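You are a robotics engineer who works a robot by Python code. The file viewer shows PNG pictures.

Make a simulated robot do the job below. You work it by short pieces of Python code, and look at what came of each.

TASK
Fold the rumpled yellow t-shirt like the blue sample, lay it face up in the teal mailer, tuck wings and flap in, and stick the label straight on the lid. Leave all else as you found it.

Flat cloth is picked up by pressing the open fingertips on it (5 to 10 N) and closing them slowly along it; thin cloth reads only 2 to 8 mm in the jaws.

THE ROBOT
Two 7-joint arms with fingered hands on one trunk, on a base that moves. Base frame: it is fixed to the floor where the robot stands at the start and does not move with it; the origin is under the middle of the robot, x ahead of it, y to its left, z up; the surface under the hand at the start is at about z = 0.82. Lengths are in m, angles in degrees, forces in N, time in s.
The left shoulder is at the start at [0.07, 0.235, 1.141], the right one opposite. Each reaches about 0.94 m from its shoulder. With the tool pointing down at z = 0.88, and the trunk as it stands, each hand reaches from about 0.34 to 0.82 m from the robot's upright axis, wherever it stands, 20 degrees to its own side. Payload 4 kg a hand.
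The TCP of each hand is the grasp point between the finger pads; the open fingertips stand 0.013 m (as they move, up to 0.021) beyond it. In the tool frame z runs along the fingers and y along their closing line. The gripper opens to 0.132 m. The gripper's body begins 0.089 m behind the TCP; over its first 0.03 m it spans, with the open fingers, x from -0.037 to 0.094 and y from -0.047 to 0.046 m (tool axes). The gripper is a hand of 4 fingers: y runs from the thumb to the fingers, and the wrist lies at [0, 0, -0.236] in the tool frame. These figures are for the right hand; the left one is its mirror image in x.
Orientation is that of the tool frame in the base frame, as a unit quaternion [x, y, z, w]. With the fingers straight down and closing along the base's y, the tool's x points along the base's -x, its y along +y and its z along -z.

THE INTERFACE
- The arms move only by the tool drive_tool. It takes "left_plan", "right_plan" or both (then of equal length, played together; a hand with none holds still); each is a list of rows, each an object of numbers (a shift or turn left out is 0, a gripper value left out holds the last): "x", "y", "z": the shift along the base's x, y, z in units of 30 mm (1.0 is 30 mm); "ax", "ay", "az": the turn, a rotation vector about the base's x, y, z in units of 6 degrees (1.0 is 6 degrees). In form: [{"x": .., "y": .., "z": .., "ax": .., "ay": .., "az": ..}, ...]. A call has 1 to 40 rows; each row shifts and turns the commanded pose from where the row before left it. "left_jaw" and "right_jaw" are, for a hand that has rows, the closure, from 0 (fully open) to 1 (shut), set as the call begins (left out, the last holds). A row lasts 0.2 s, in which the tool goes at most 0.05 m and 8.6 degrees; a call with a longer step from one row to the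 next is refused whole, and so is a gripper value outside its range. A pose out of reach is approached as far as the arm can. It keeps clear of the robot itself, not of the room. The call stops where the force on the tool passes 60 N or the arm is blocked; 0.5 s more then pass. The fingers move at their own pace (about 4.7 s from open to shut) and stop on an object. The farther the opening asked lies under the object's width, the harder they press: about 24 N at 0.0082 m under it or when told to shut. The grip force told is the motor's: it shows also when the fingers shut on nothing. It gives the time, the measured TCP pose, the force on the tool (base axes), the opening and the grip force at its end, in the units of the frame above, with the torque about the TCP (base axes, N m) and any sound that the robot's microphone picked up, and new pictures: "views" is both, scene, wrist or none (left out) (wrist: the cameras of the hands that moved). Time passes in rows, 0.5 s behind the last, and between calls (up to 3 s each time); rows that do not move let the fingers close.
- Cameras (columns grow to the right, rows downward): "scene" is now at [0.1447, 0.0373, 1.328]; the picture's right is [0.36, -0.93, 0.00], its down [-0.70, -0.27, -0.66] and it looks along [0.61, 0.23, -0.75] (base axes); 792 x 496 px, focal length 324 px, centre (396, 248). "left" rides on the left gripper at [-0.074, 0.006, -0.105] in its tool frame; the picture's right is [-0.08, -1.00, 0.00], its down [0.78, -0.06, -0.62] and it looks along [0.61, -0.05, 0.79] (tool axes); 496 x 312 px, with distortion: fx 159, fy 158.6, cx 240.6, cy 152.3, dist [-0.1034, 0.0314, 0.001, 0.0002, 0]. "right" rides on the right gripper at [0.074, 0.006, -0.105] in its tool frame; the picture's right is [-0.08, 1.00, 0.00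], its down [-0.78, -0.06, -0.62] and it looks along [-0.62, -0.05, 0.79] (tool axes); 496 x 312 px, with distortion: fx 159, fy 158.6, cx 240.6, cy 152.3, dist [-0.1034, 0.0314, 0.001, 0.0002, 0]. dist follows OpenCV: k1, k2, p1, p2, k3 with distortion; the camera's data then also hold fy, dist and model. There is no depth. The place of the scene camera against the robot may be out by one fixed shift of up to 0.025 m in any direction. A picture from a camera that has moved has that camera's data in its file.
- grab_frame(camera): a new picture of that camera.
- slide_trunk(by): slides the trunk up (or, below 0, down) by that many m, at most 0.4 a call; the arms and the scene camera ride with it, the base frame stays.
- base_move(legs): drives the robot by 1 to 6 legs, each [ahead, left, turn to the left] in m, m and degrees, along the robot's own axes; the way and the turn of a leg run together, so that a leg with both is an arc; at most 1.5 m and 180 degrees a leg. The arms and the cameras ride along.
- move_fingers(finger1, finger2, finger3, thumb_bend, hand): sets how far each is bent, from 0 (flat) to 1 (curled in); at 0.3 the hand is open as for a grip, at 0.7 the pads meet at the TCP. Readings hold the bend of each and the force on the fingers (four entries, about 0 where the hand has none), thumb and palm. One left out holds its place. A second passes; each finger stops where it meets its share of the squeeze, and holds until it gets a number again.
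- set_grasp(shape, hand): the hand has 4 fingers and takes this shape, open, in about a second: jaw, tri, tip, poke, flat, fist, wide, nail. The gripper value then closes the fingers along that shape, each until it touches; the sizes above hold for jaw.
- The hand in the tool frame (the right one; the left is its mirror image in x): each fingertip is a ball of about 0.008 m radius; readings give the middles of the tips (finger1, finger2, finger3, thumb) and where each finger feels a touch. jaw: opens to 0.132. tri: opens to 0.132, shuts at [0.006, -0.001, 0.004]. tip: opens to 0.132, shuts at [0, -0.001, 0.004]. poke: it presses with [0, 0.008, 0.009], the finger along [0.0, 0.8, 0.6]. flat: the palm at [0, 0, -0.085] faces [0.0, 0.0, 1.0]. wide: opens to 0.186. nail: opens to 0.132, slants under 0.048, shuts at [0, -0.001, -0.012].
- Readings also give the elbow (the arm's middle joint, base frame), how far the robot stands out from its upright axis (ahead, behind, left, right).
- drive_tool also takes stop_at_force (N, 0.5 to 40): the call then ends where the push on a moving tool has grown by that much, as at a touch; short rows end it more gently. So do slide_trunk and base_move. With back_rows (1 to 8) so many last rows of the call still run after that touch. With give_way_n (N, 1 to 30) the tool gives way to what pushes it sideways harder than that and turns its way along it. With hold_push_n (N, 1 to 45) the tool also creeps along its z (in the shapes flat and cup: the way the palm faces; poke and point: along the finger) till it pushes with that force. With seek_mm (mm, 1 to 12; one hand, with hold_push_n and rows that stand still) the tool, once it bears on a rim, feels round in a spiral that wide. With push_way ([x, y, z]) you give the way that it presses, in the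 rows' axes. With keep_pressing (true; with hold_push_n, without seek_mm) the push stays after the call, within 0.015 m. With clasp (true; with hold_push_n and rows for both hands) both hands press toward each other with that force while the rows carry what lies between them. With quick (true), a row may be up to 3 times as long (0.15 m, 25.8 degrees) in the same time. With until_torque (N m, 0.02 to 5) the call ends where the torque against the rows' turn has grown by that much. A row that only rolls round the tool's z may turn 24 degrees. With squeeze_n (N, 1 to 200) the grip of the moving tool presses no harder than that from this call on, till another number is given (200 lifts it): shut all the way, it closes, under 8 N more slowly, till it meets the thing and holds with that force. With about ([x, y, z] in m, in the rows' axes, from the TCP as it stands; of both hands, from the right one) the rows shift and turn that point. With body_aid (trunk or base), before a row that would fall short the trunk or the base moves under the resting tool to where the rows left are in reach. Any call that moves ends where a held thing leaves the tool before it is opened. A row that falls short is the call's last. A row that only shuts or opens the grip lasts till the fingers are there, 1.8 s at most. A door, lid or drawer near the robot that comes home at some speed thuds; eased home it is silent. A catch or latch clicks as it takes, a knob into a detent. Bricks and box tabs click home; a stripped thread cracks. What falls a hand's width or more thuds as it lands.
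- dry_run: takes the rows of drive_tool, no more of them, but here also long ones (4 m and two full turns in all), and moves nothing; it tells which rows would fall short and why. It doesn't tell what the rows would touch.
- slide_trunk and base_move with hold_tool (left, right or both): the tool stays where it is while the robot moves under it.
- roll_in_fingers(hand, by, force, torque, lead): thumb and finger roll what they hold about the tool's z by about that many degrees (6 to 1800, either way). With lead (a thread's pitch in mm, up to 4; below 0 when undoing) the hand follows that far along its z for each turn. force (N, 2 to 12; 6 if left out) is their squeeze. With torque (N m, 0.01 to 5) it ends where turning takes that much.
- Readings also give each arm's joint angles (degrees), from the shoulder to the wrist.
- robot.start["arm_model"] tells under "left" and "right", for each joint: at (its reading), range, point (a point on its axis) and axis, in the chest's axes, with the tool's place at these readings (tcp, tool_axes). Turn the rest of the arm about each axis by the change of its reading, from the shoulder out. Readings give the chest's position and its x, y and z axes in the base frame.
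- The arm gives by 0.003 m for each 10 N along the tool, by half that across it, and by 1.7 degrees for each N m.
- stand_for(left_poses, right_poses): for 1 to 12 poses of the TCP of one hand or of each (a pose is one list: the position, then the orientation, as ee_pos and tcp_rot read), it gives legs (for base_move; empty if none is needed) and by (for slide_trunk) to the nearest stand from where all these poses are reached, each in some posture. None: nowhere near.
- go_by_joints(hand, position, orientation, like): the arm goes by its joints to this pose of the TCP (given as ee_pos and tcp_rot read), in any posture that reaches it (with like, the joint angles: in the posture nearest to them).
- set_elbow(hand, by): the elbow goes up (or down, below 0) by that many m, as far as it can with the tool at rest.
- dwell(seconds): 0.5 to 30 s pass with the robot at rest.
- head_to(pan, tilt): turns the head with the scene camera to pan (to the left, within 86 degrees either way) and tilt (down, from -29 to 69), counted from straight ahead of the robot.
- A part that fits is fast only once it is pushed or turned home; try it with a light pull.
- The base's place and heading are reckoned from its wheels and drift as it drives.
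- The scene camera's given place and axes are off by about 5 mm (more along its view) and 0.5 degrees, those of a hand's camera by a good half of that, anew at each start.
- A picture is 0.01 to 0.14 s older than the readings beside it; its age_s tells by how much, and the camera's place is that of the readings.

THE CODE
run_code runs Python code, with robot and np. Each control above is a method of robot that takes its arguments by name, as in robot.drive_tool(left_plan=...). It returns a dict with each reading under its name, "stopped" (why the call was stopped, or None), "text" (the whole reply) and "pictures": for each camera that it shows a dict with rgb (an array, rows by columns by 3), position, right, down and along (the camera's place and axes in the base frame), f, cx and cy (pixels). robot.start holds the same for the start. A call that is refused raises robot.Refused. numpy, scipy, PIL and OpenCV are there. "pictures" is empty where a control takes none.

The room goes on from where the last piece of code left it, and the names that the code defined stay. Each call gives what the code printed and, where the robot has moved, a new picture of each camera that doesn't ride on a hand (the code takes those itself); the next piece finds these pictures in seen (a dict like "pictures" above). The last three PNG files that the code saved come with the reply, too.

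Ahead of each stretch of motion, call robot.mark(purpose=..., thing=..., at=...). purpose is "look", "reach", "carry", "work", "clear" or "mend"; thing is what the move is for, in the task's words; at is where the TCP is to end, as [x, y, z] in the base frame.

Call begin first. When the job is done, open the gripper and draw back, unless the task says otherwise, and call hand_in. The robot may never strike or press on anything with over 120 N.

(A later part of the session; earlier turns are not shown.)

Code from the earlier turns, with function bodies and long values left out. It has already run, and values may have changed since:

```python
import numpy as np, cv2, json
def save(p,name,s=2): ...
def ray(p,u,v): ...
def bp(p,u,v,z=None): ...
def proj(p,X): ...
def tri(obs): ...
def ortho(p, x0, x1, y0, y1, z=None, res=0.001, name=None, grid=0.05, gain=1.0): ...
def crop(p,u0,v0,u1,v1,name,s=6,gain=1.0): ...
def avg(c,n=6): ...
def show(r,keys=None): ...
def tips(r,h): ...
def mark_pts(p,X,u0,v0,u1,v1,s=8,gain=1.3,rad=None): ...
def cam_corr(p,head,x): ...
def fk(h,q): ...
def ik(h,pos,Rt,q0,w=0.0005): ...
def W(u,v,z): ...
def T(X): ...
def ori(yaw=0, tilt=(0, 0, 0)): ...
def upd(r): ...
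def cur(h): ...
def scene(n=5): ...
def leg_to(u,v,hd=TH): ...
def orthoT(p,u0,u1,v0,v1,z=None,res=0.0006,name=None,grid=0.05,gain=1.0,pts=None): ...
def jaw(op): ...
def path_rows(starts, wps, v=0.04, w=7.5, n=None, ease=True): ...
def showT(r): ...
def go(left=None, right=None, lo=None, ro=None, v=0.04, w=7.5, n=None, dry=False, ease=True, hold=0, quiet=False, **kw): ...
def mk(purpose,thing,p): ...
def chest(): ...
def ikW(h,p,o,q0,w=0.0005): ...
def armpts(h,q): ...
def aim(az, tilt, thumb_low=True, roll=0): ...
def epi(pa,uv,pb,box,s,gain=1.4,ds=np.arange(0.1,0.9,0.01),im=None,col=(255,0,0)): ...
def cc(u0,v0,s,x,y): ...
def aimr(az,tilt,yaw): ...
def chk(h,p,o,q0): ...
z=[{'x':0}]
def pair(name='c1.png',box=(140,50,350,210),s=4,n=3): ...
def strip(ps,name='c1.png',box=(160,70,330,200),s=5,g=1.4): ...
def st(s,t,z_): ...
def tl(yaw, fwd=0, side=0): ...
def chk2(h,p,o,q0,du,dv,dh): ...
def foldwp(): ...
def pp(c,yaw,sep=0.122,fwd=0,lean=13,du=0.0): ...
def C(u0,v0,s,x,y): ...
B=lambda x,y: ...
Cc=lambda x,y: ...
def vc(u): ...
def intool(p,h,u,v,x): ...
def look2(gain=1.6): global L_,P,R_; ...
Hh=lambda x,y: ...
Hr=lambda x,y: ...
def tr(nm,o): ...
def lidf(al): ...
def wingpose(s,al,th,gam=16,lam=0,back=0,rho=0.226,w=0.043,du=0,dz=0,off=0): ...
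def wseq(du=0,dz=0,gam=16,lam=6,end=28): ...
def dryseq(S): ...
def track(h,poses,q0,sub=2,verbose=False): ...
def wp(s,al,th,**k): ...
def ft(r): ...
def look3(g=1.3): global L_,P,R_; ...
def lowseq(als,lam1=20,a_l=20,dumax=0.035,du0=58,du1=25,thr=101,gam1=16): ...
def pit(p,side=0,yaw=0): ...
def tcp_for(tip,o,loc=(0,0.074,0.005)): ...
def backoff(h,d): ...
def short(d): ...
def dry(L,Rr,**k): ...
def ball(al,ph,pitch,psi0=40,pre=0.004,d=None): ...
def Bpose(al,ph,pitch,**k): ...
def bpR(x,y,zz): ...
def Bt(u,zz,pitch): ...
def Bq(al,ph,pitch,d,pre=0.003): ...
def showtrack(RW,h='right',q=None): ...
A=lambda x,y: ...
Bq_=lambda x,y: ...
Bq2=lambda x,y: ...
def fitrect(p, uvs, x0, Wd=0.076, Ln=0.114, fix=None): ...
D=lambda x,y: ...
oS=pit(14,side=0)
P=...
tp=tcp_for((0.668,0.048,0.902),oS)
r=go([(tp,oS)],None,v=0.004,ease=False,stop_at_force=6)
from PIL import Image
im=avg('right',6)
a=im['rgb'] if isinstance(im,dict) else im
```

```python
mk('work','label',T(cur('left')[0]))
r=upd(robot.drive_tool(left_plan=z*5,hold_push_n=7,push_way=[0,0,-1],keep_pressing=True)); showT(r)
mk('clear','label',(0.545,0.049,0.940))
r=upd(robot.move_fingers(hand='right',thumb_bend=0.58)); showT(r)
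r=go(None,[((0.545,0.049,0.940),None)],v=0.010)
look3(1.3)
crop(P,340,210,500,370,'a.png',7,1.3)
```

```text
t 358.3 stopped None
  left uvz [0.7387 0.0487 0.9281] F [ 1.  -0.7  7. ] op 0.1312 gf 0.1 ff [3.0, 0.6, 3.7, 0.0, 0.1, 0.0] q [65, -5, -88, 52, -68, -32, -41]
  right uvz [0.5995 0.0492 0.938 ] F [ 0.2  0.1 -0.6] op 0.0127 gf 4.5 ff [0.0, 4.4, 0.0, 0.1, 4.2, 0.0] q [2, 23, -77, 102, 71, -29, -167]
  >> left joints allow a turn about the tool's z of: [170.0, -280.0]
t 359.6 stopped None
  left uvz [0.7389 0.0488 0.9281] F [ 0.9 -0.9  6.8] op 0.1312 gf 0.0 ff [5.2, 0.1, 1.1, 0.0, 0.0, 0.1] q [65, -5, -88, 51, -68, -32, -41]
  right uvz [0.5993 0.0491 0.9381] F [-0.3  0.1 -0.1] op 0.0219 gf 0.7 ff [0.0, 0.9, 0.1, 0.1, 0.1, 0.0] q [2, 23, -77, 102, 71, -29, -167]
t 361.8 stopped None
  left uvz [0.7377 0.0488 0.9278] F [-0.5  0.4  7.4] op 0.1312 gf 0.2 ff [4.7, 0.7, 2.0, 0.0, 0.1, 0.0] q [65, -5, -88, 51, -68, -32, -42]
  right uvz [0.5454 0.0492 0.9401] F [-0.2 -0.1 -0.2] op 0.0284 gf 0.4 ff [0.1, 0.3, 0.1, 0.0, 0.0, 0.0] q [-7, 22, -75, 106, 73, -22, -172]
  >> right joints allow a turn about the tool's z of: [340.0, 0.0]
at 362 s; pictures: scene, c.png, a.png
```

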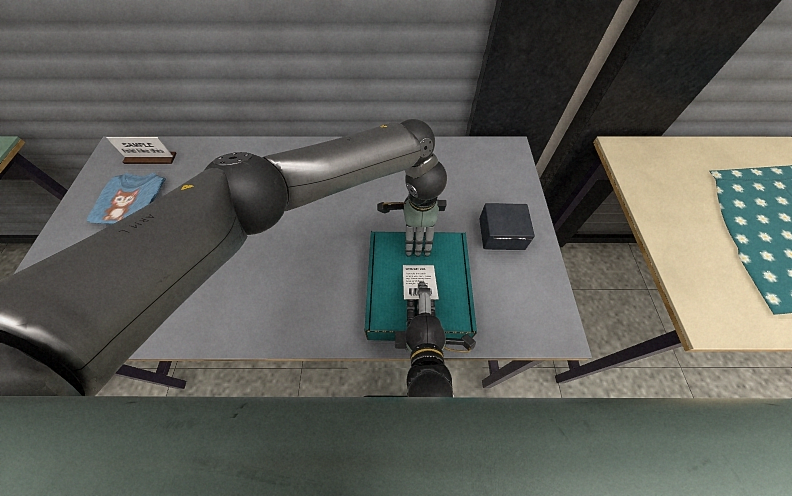

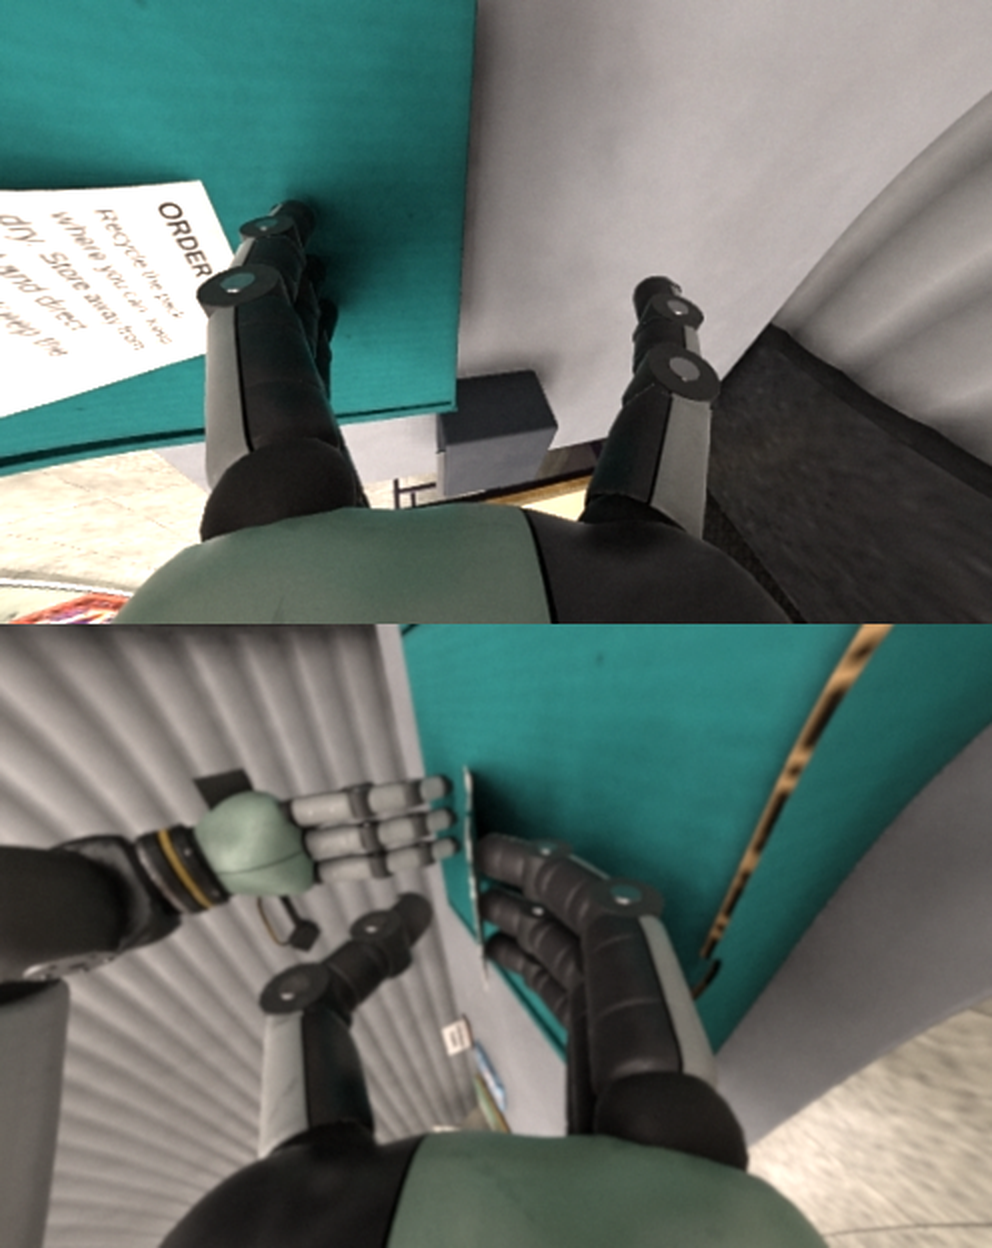

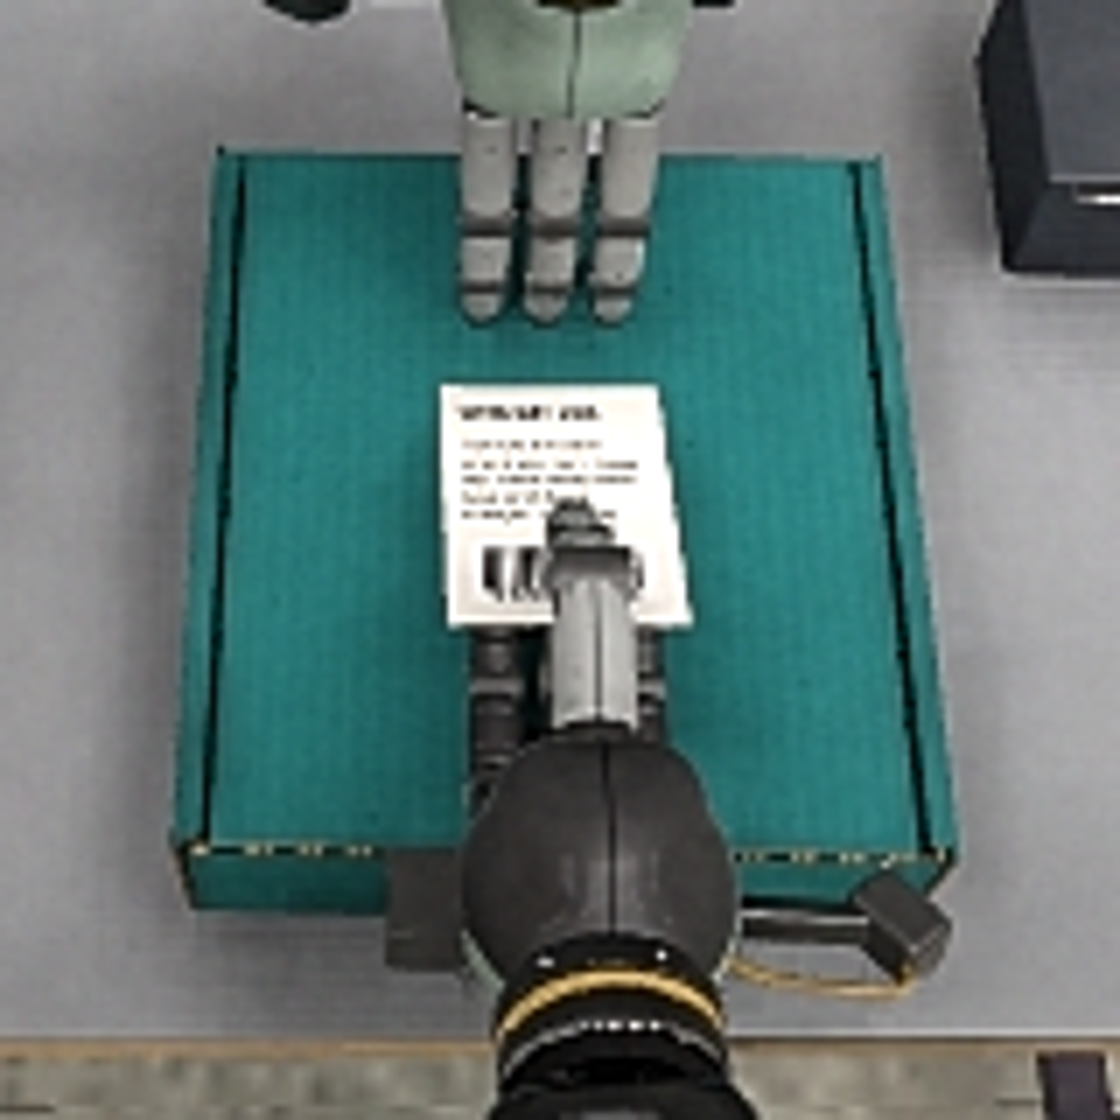

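```python
print(r['text'])
print([k for k in r.keys()])
try: showtrack(r)
except Exception as e: print(e)
im=avg('right',6)
a=im['rgb'] if isinstance(im,dict) else im
Image.fromarray(np.clip(a[55:215,170:340]*1.3,0,255).astype('uint8')).resize((1190,1120),Image.BICUBIC).save('d.png')
```

```text
time_s: 361.8
left_ee_pos: [0.7277, 0.1307, 0.9278]
left_tcp_rot: [0.739, -0.664, 0.075, -0.085]
left_wrist_force: [-0.5, 0.3, 7.4]
left_still pressing with: 7
left_wrist_torque: [0.0, 0.64, -0.02]
left_opening: 0.1312
left_grasp_force: 0.2
left_shape: jaw
left_bend: [0.3, 0.31, 0.3, 0.3]
left_finger forces: [4.7, 0.7, 2.0, 0.0, 0.1, 0.0]
left_fingertips: [[-0.0234, 0.0732, 0.0051], [-0.0003, 0.0731, 0.0053], [0.0224, 0.0737, 0.0051], [-0.0003, -0.0762, 0.0028]]
left_touch: [[-0.0229, 0.0801, 0.0122], [0.0007, 0.078, 0.0127], [0.024, 0.0799, 0.0126], -]
left_joint angles: [65.1, -5.3, -87.8, 51.1, -67.9, -32.1, -41.7]
left_elbow: [0.4919, 0.3479, 1.2999]
right_ee_pos: [0.5365, 0.1097, 0.9401]
right_tcp_rot: [0.632, -0.558, 0.355, -0.404]
right_wrist_force: [-0.2, -0.1, -0.2]
right_wrist_torque: [-0.03, 0.0, 0.02]
right_opening: 0.0284
right_grasp_force: 0.4
right_shape: fingers
right_bend: [0.69, 0.7, 0.69, 0.59]
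right_finger forces: [0.1, 0.3, 0.1, 0.0, 0.0, 0.0]
right_fingertips: [[0.0232, 0.0093, 0.0055], [-0.0007, 0.0086, 0.0062], [-0.0229, 0.0089, 0.006], [-0.0005, -0.028, 0.0042]]
right_joint angles: [-7.2, 22.4, -74.6, 105.9, 72.6, -21.6, -172.4]
right_elbow: [0.2122, -0.2032, 1.1119]
right joints allow a turn about the tool's z of: [340.0, 0.0]
trunk travel left (down, up): [-0.923, 0.017]
robot x, y, heading: [0.1345, 0.1288, 7.1]
stands out: [0.68, 0.29, 0.3, 0.41]
chest position: [0.1365, 0.1294, 1.4433]
chest axes: [[0.9925, 0.1223, -0.0017], [-0.1223, 0.9925, 0.0006], [0.0017, -0.0004, 1.0]]
head pan, tilt: [0.0, 59.9]
['stopped', 'text', 'time_s', 'left_ee_pos', 'left_tcp_rot', 'left_wrist_force', 'left_still pressing with', 'left_wrist_torque', 'left_opening', 'left_grasp_force', 'left_shape', 'left_bend', 'left_finger forces', 'left_fingertips', 'left_touch', 'left_joint angles', 'left_elbow', 'right_ee_pos', 'right_tcp_rot', 'right_wrist_force', 'right_wrist_torque', 'right_opening', 'right_grasp_force', 'right_shape', 'right_bend', 'right_finger forces', 'right_fingertips', 'right_joint angles', 'right_elbow', "right joints allow a turn about the tool's z of", 'trunk travel left (down, up)', 'robot x, y, heading', 'stands out', 'chest position', 'chest axes', 'head pan, tilt', 'pictures']
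too many values to unpack (expected 2)
at 362 s; pictures: d.png
```

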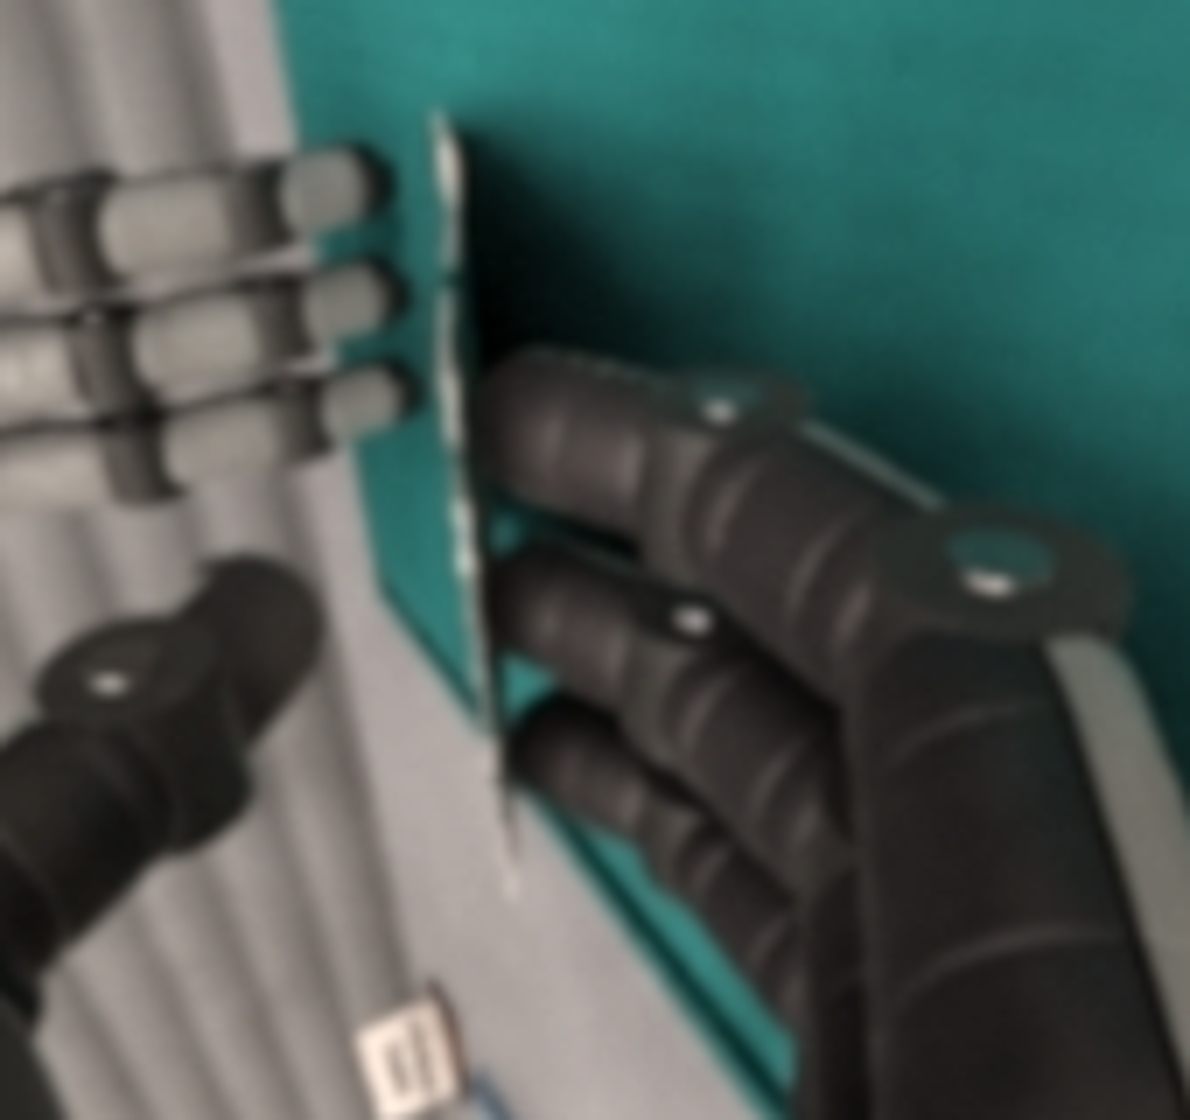

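```python
P=scene(8)
crop(P,340,210,500,370,'a.png',7,1.3)
L_=avg('left',6); R_=avg('right',6)
Image.fromarray(np.clip(L_['rgb'][60:240,0:200],0,255).astype('uint8')).resize((1200,1080),Image.BICUBIC).save('b.png')
```

```text
at 362 s; pictures: a.png, b.png
```

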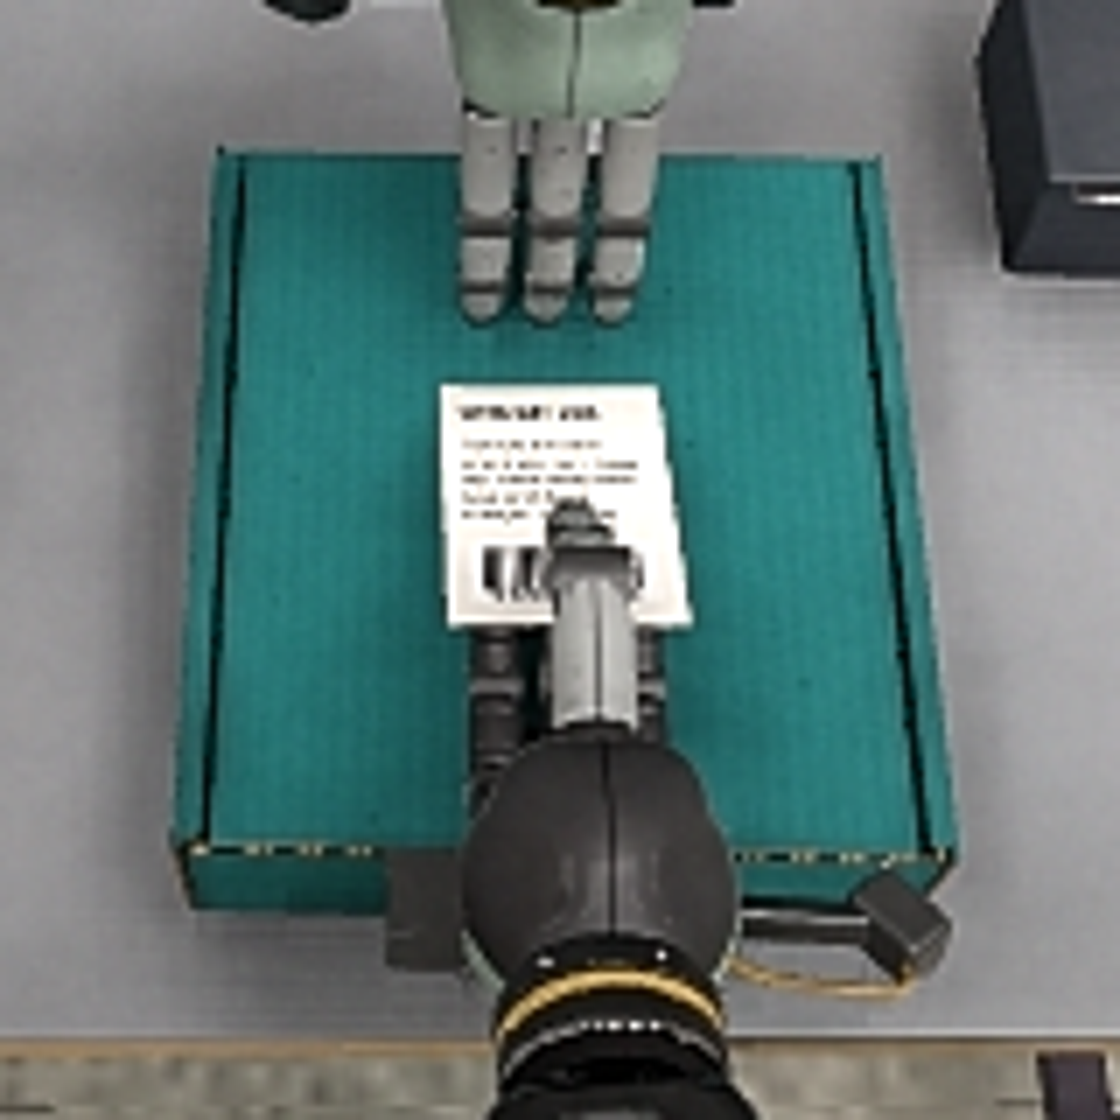

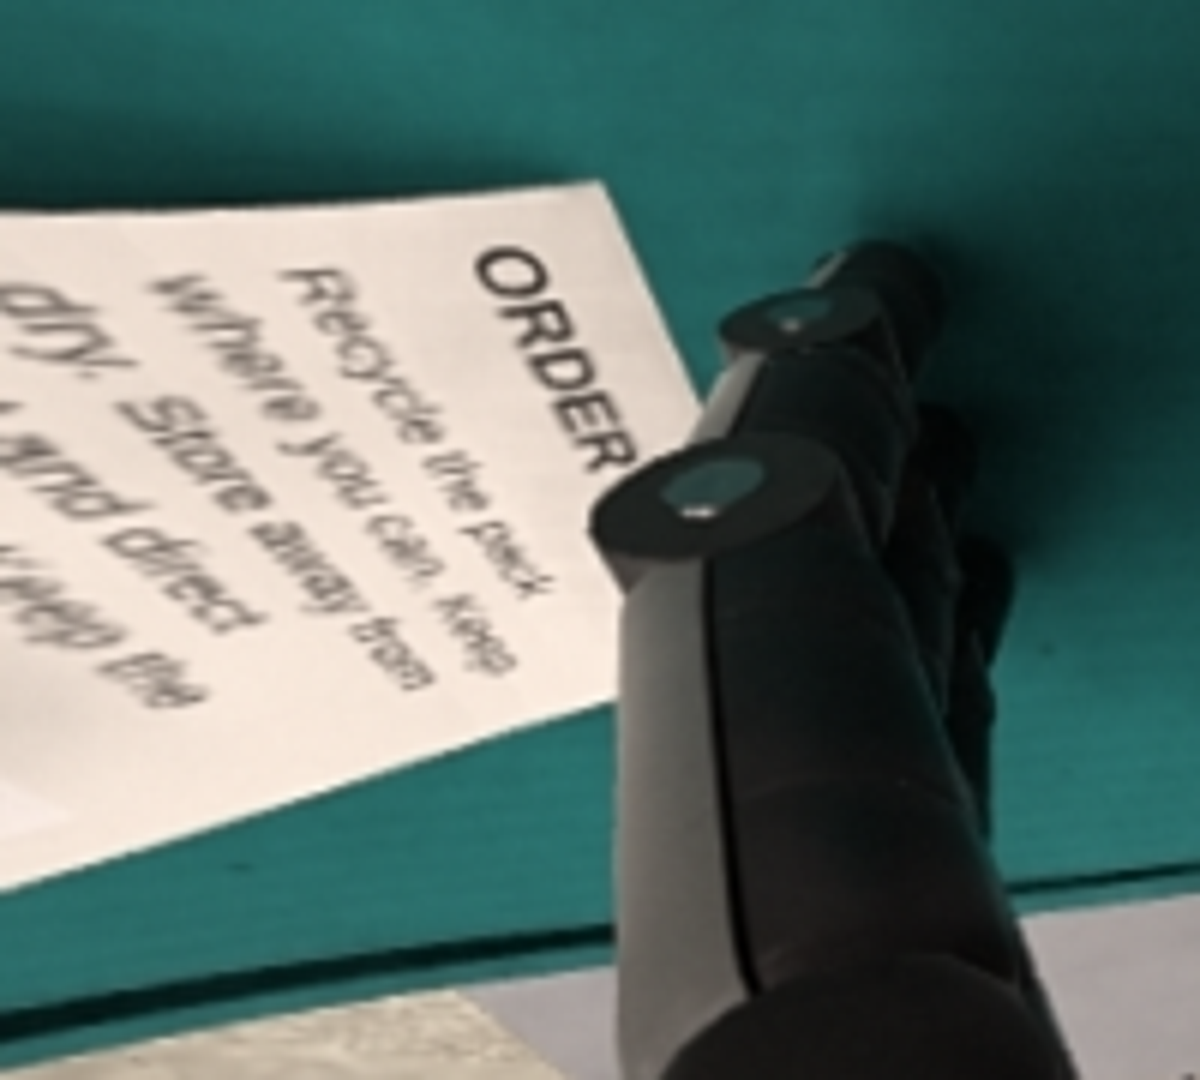

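```python
def S(x,y,zz): return T(bp(P,*C(340,210,7,x,y),zz))
M=[S(219,153,0.899),S(881,158,0.899),S(957,856,0.899),S(170,847,0.899)]
print(np.round(M,4), np.mean(M,0).round(4))
print('yaw front',np.degrees(np.arctan2(-(M[3][0]-M[2][0]),M[3][1]-M[2][1])),'back',np.degrees(np.arctan2(-(M[0][0]-M[1][0]),M[0][1]-M[1][1])))
print('sides',np.degrees(np.arctan2(M[0][1]-M[3][1],M[0][0]-M[3][0])),np.degrees(np.arctan2(M[1][1]-M[2][1],M[1][0]-M[2][0])))
Lb=[S(441,384,0.899),S(657,385,0.899),S(694,626,0.945),S(448,625,0.945)]
print(np.round(Lb,4))
print('sides',np.degrees(np.arctan2(Lb[0][1]-Lb[3][1],Lb[0][0]-Lb[3][0])),np.degrees(np.arctan2(Lb[1][1]-Lb[2][1],Lb[1][0]-Lb[2][0])))
for pt,u in ((65,0.572),(50,0.572),(35,0.57),(20,0.565),(10,0.56)):
    o=pit(pt,yaw=0.6)
    print(pt); showtrack([((0.572,0.049,0.945),None),((u,0.049,0.93),o),((u-0.05,0.049,0.93),o)])
```

```text
[[ 0.7373  0.1708  0.899 ]
 [ 0.741  -0.0791  0.899 ]
 [ 0.4764 -0.0802  0.899 ]
 [ 0.4738  0.1711  0.899 ]] [0.6071 0.0456 0.899 ]
yaw front 0.572287617488199 back 0.8675424545704614
sides -0.05923123988737446 0.25659701011835473
[[0.6415 0.0862 0.899 ]
 [0.6429 0.0092 0.899 ]
 [0.5345 0.0066 0.945 ]
 [0.5331 0.0841 0.945 ]]
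sides 1.1106504973494986 1.372219629118831
65
right [0.545 0.049 0.94 ] [   2   24  -86  104   81  -27 -169] 0.0 0.2 elb [ 0.23 -0.23  1.11]
right [0.572 0.049 0.945] [   5   24  -85  104   79  -30 -168] 0.0 0.0 elb [ 0.25 -0.23  1.11]
right [0.572 0.049 0.93 ] [   5   23  -85  101   78  -30 -166] 0.0 0.0 elb [ 0.25 -0.23  1.11]
right [0.522 0.049 0.93 ] [  -2   23  -85  103   81  -24 -169] 0.0 0.1 elb [ 0.21 -0.23  1.11]
50
right [0.545 0.049 0.94 ] [   2   24  -86  104   81  -27 -169] 0.0 0.2 elb [ 0.23 -0.23  1.11]
right [0.572 0.049 0.945] [   5   24  -85  104   79  -30 -168] 0.0 0.0 elb [ 0.25 -0.23  1.11]
right [0.572 0.049 0.93 ] [  14   25  -89  108   80  -54 -169] 0.0 0.0 elb [ 0.3  -0.24  1.12]
right [0.522 0.049 0.93 ] [   7   28  -90  112   81  -46 -169] 0.005 2.8 elb [ 0.26 -0.25  1.12]
35
right [0.545 0.049 0.94 ] [   2   24  -86  104   81  -27 -169] 0.0 0.2 elb [ 0.23 -0.23  1.11]
right [0.572 0.049 0.945] [   5   24  -85  104   79  -30 -168] 0.0 0.0 elb [ 0.25 -0.23  1.11]
right [0.57  0.049 0.93 ] [  17   26  -83  113   72  -74 -168] 0.0 0.0 elb [ 0.32 -0.24  1.13]
right [0.52  0.049 0.93 ] [  52   22 -132  117   81  -89 -133] 0.0 0.0 elb [ 0.47 -0.23  1.22]
20
right [0.545 0.049 0.94 ] [   2   24  -86  104   81  -27 -169] 0.0 0.2 elb [ 0.23 -0.23  1.11]
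right [0.572 0.049 0.945] [   5   24  -85  104   79  -30 -168] 0.0 0.0 elb [ 0.25 -0.23  1.11]
right [0.565 0.049 0.93 ] [   9   21  -62  113   53  -90 -169] 0.0 0.0 elb [ 0.29 -0.22  1.11]
right [0.515 0.049 0.93 ] [  14   28  -77  119   54  -91 -156] 0.0 0.0 elb [ 0.31 -0.26  1.13]
10
right [0.545 0.049 0.94 ] [   2   24  -86  104   81  -27 -169] 0.0 0.2 elb [ 0.23 -0.23  1.11]
right [0.572 0.049 0.945] [   5   24  -85  104   79  -30 -168] 0.0 0.0 elb [ 0.25 -0.23  1.11]
right [0.56  0.049 0.93 ] [   5   14  -49  111   40  -99 -169] 0.0 0.0 elb [ 0.27 -0.19  1.1 ]
right [0.51  0.049 0.93 ] [   4   21  -57  118   40  -99 -161] 0.0 0.0 elb [ 0.26 -0.22  1.11]
at 362 s; pictures: none, as the robot has not moved
```

```python
mk('mend','label',(0.545,0.049,0.952))
r=go([(tcp_for((0.664,0.048,0.945),oS),oS)],[((0.5455,0.049,0.952),None)],v=0.012)
look3(1.3)
crop(P,340,210,500,370,'a.png',7,1.3)
```

```text
t 363.4 stopped None
  left uvz [0.735  0.0477 0.965 ] F [-0.  -0.2 -0.3] op 0.1312 gf 0.0 ff [0.0, 0.0, 0.1, 0.1, 0.0, 0.0] q [67, -3, -86, 59, -74, -35, -35]
  right uvz [0.5455 0.0492 0.9513] F [-0.2  0.1 -0.3] op 0.0284 gf 0.3 ff [0.0, 0.3, 0.0, 0.0, 0.0, 0.1] q [-1, 24, -83, 107, 80, -26, -173]
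  >> left joints allow a turn about the tool's z of: [180.0, -320.0]
  >> right joints allow a turn about the tool's z of: [360.0, 0.0]
at 363 s; pictures: scene, c.png, a.png
```

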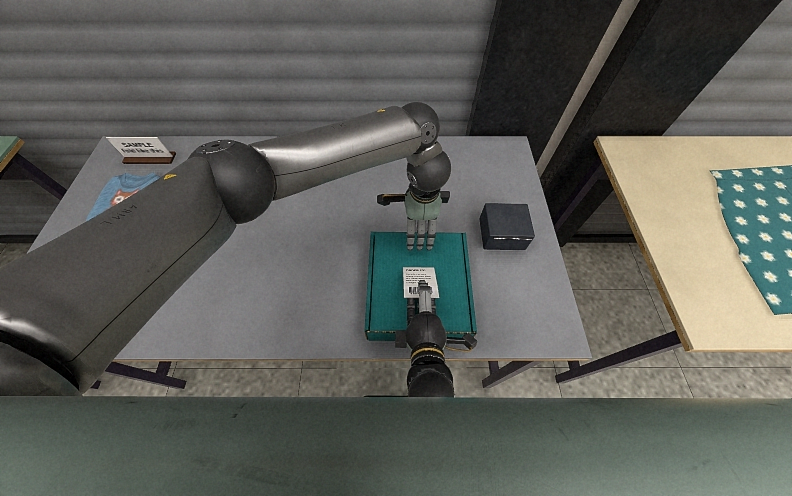

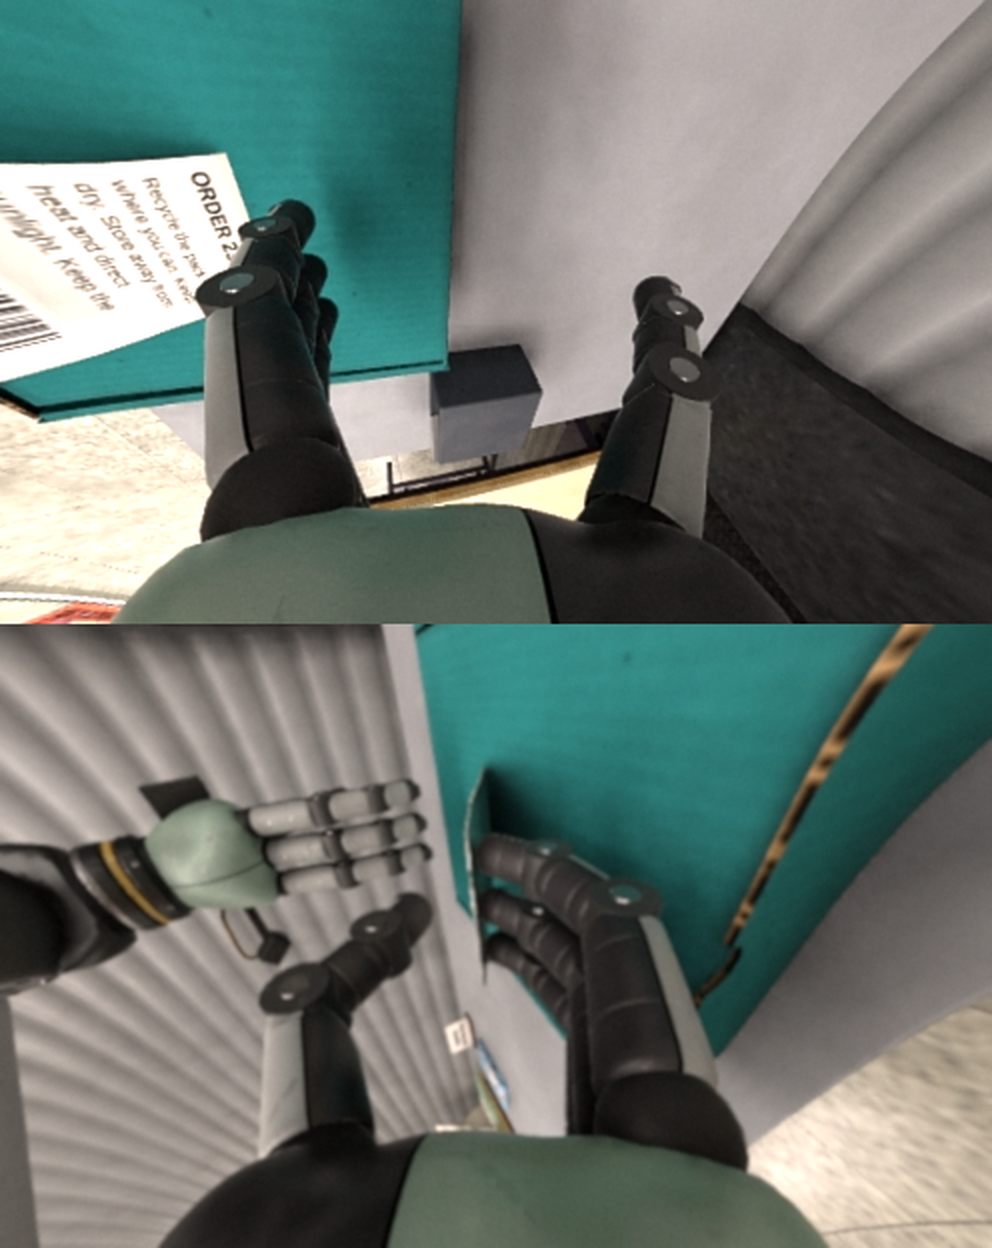

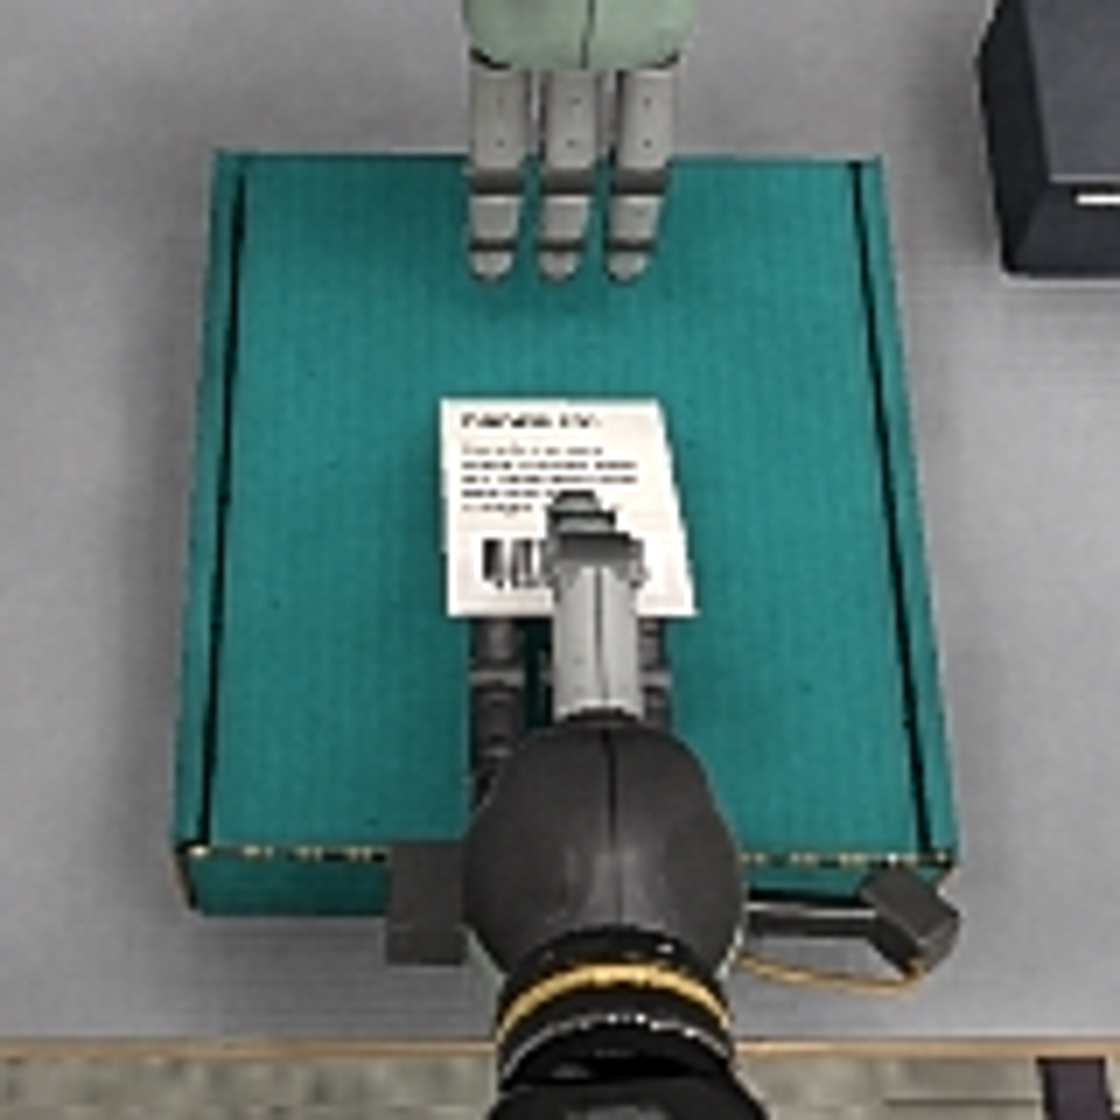

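```python
lf2=(-0.0007,0.0086,0.0062)
def rt(tip,p,yaw=0.3):
    o=pit(p,yaw=yaw); return (tcp_for(tip,o,lf2),o)
o0=pit(2)
RW=[rt((0.552,0.049,0.965),65),rt((0.582,0.049,0.968),63),rt((0.584,0.049,0.945),60),rt((0.580,0.049,0.931),50),rt((0.574,0.049,0.920),36)]
LW=[(tcp_for((0.664,0.048,0.972),oS),oS),(tcp_for((0.662,0.047,0.975),oS),oS),(tcp_for((0.655,0.047,0.968),pit(10)),pit(10)),(tcp_for((0.648,0.046,0.958),pit(6)),pit(6)),(tcp_for((0.640,0.046,0.945),o0),o0)]
print(dry(LW,RW,v=0.012))
showtrack(RW+[rt((0.53,0.049,0.925),36)])
showtrack(LW+[(tcp_for((0.628,0.046,0.903),o0),o0)],'left')
print(dry(LW+[(tcp_for((0.628,0.046,0.903),o0),o0)]*2,RW+[RW[-1],rt((0.53,0.049,0.925),36)],v=0.02))
```

```text
['right hand would fall short: row 2, 3 (row 2: joint 5, 7 at its end (1 is at the shoulder); short by 0.007 m and 0.0 degrees; another posture of the arm reaches the last pose; with body_aid the robot looks for a place from which the rows are in reach)']
False
right [0.545 0.049 0.951] [   2   25  -87  106   81  -27 -169] 0.003 1.4 elb [ 0.24 -0.24  1.11]
right [0.55  0.048 0.975] [   4   27  -87  111   81  -28 -169] 0.007 4.0 elb [ 0.25 -0.25  1.12]
right [0.58  0.048 0.978] [  10   27  -88  111   81  -36 -169] 0.006 3.1 elb [ 0.28 -0.25  1.12]
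right [0.583 0.048 0.956] [  11   25  -88  108   81  -41 -169] 0.002 1.2 elb [ 0.28 -0.24  1.12]
right [0.581 0.048 0.942] [  16   26  -90  110   81  -56 -169] 0.001 0.7 elb [ 0.31 -0.24  1.13]
right [0.577 0.048 0.93 ] [  17   26  -83  112   71  -74 -167] 0.0 0.0 elb [ 0.32 -0.25  1.13]
right [0.533 0.048 0.935] [  52   23 -130  117   81  -88 -134] 0.0 0.0 elb [ 0.47 -0.23  1.22]
left [0.735 0.048 0.965] [ 67  -3 -86  59 -73 -35 -36] 0.0 0.0 elb [0.54 0.3  1.31]
left [0.735 0.048 0.995] [ 69  -3 -83  61 -78 -33 -33] 0.0 0.0 elb [0.54 0.3  1.33]
left [0.733 0.047 0.998] [ 70  -3 -83  61 -79 -34 -32] 0.0 0.0 elb [0.54 0.3  1.33]
left [0.727 0.047 0.986] [ 69  -4 -83  56 -79 -30 -35] 0.0 0.0 elb [0.54 0.29 1.33]
left [0.721 0.046 0.971] [ 69  -7 -83  49 -79 -27 -39] 0.0 0.0 elb [0.54 0.28 1.32]
left [0.714 0.046 0.953] [ 68 -10 -83  41 -78 -23 -43] 0.0 0.0 elb [0.53 0.26 1.32]
left [0.702 0.046 0.911] [ 64 -10 -86  39 -73 -24 -46] 0.0 0.0 elb [0.52 0.26 1.3 ]
['right hand would fall short: row 2 (row 2: joint 5, 7 at its end (1 is at the shoulder); short by 0.013 m and 1.0 degrees; another posture of the arm reaches the last pose; with body_aid the robot looks for a place from which the rows are in reach)']
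False
at 363 s; pictures: scene
```

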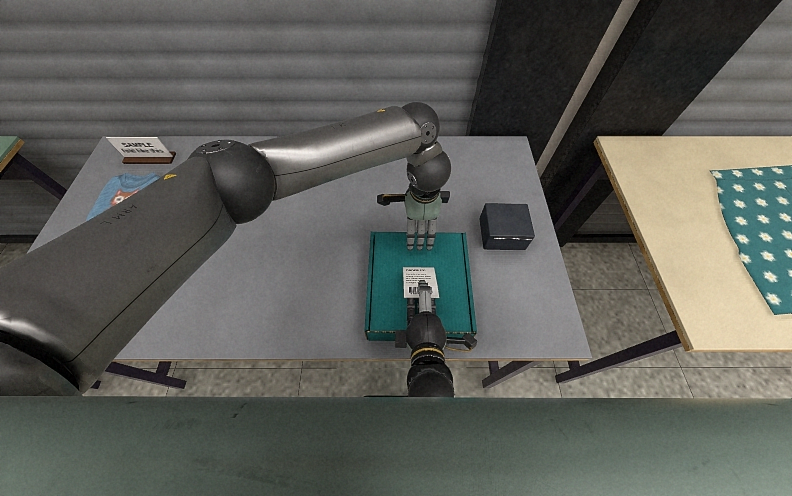

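```python
def rt(tip,p,yaw=0.3,side=0):
    o=pit(p,side=side,yaw=yaw); return (tcp_for(tip,o,lf2),o)
for a,zz in ((72,0.955),(76,0.957),(70,0.953)):
    RW=[rt((0.556,0.049,zz),a),rt((0.584,0.049,zz),a),rt((0.585,0.049,0.940),62),rt((0.580,0.049,0.929),50),rt((0.574,0.049,0.920),36)]
    print(a,dry(LW,RW,v=0.012))
    print(dry(LW+[(tcp_for((0.628,0.046,0.903),o0),o0)]*2,RW+[RW[-1],rt((0.53,0.049,0.922),36)],v=0.016))
```

```text
['every row is in reach']
72 True
['every row is in reach']
True
['every row is in reach']
76 True
['every row is in reach']
True
['every row is in reach']
70 True
['every row is in reach']
True
at 363 s; pictures: scene
```

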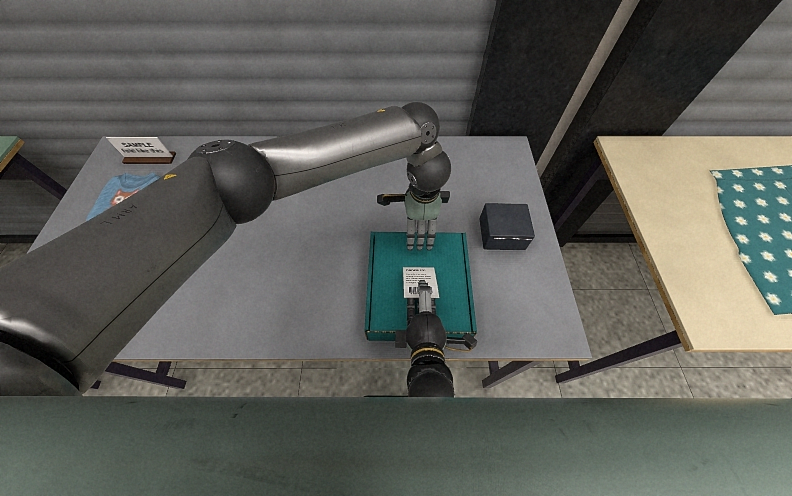

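```python
RW=[rt((0.553,0.049,0.957),76),rt((0.584,0.049,0.957),76),rt((0.585,0.049,0.940),62),rt((0.580,0.049,0.929),50),rt((0.575,0.049,0.922),36)]
mk('mend','label',RW[-1][0])
r=go(LW,RW,v=0.012,w=5)
for h in ('left','right'):
    print(h,[np.round(T(t),4) for t in tips(r,h)])
look3(1.3)
crop(P,340,210,500,370,'a.png',7,1.3)
```

```text
t 367.7 stopped None
  left uvz [0.7146 0.0454 0.952 ] F [ 0.6 -0.3 -0.2] op 0.1312 gf 0.0 ff [0.0, 0.0, 0.0, 0.1, 0.1, 0.1] q [71, -9, -91, 44, -76, -17, -39]
  right uvz [0.5782 0.0494 0.9322] F [-0.3 -0.6 -0.2] op 0.0284 gf 0.0 ff [0.0, 0.4, 0.0, 0.0, 0.1, 0.0] q [19, 26, -86, 113, 74, -74, -167]
  >> left joints allow a turn about the tool's z of: [170.0, -250.0]
  >> right joints allow a turn about the tool's z of: [180.0, -210.0]
left [array([0.6417, 0.0688, 0.944 ]), array([0.6402, 0.0454, 0.9439]), array([0.6412, 0.023 , 0.944 ]), array([0.7909, 0.0457, 0.9522])]
right [array([0.574 , 0.0262, 0.9223]), array([0.5763, 0.0491, 0.9228]), array([0.5745, 0.0723, 0.9221]), array([0.6033, 0.0499, 0.9453])]
at 368 s; pictures: scene, c.png, a.png
```

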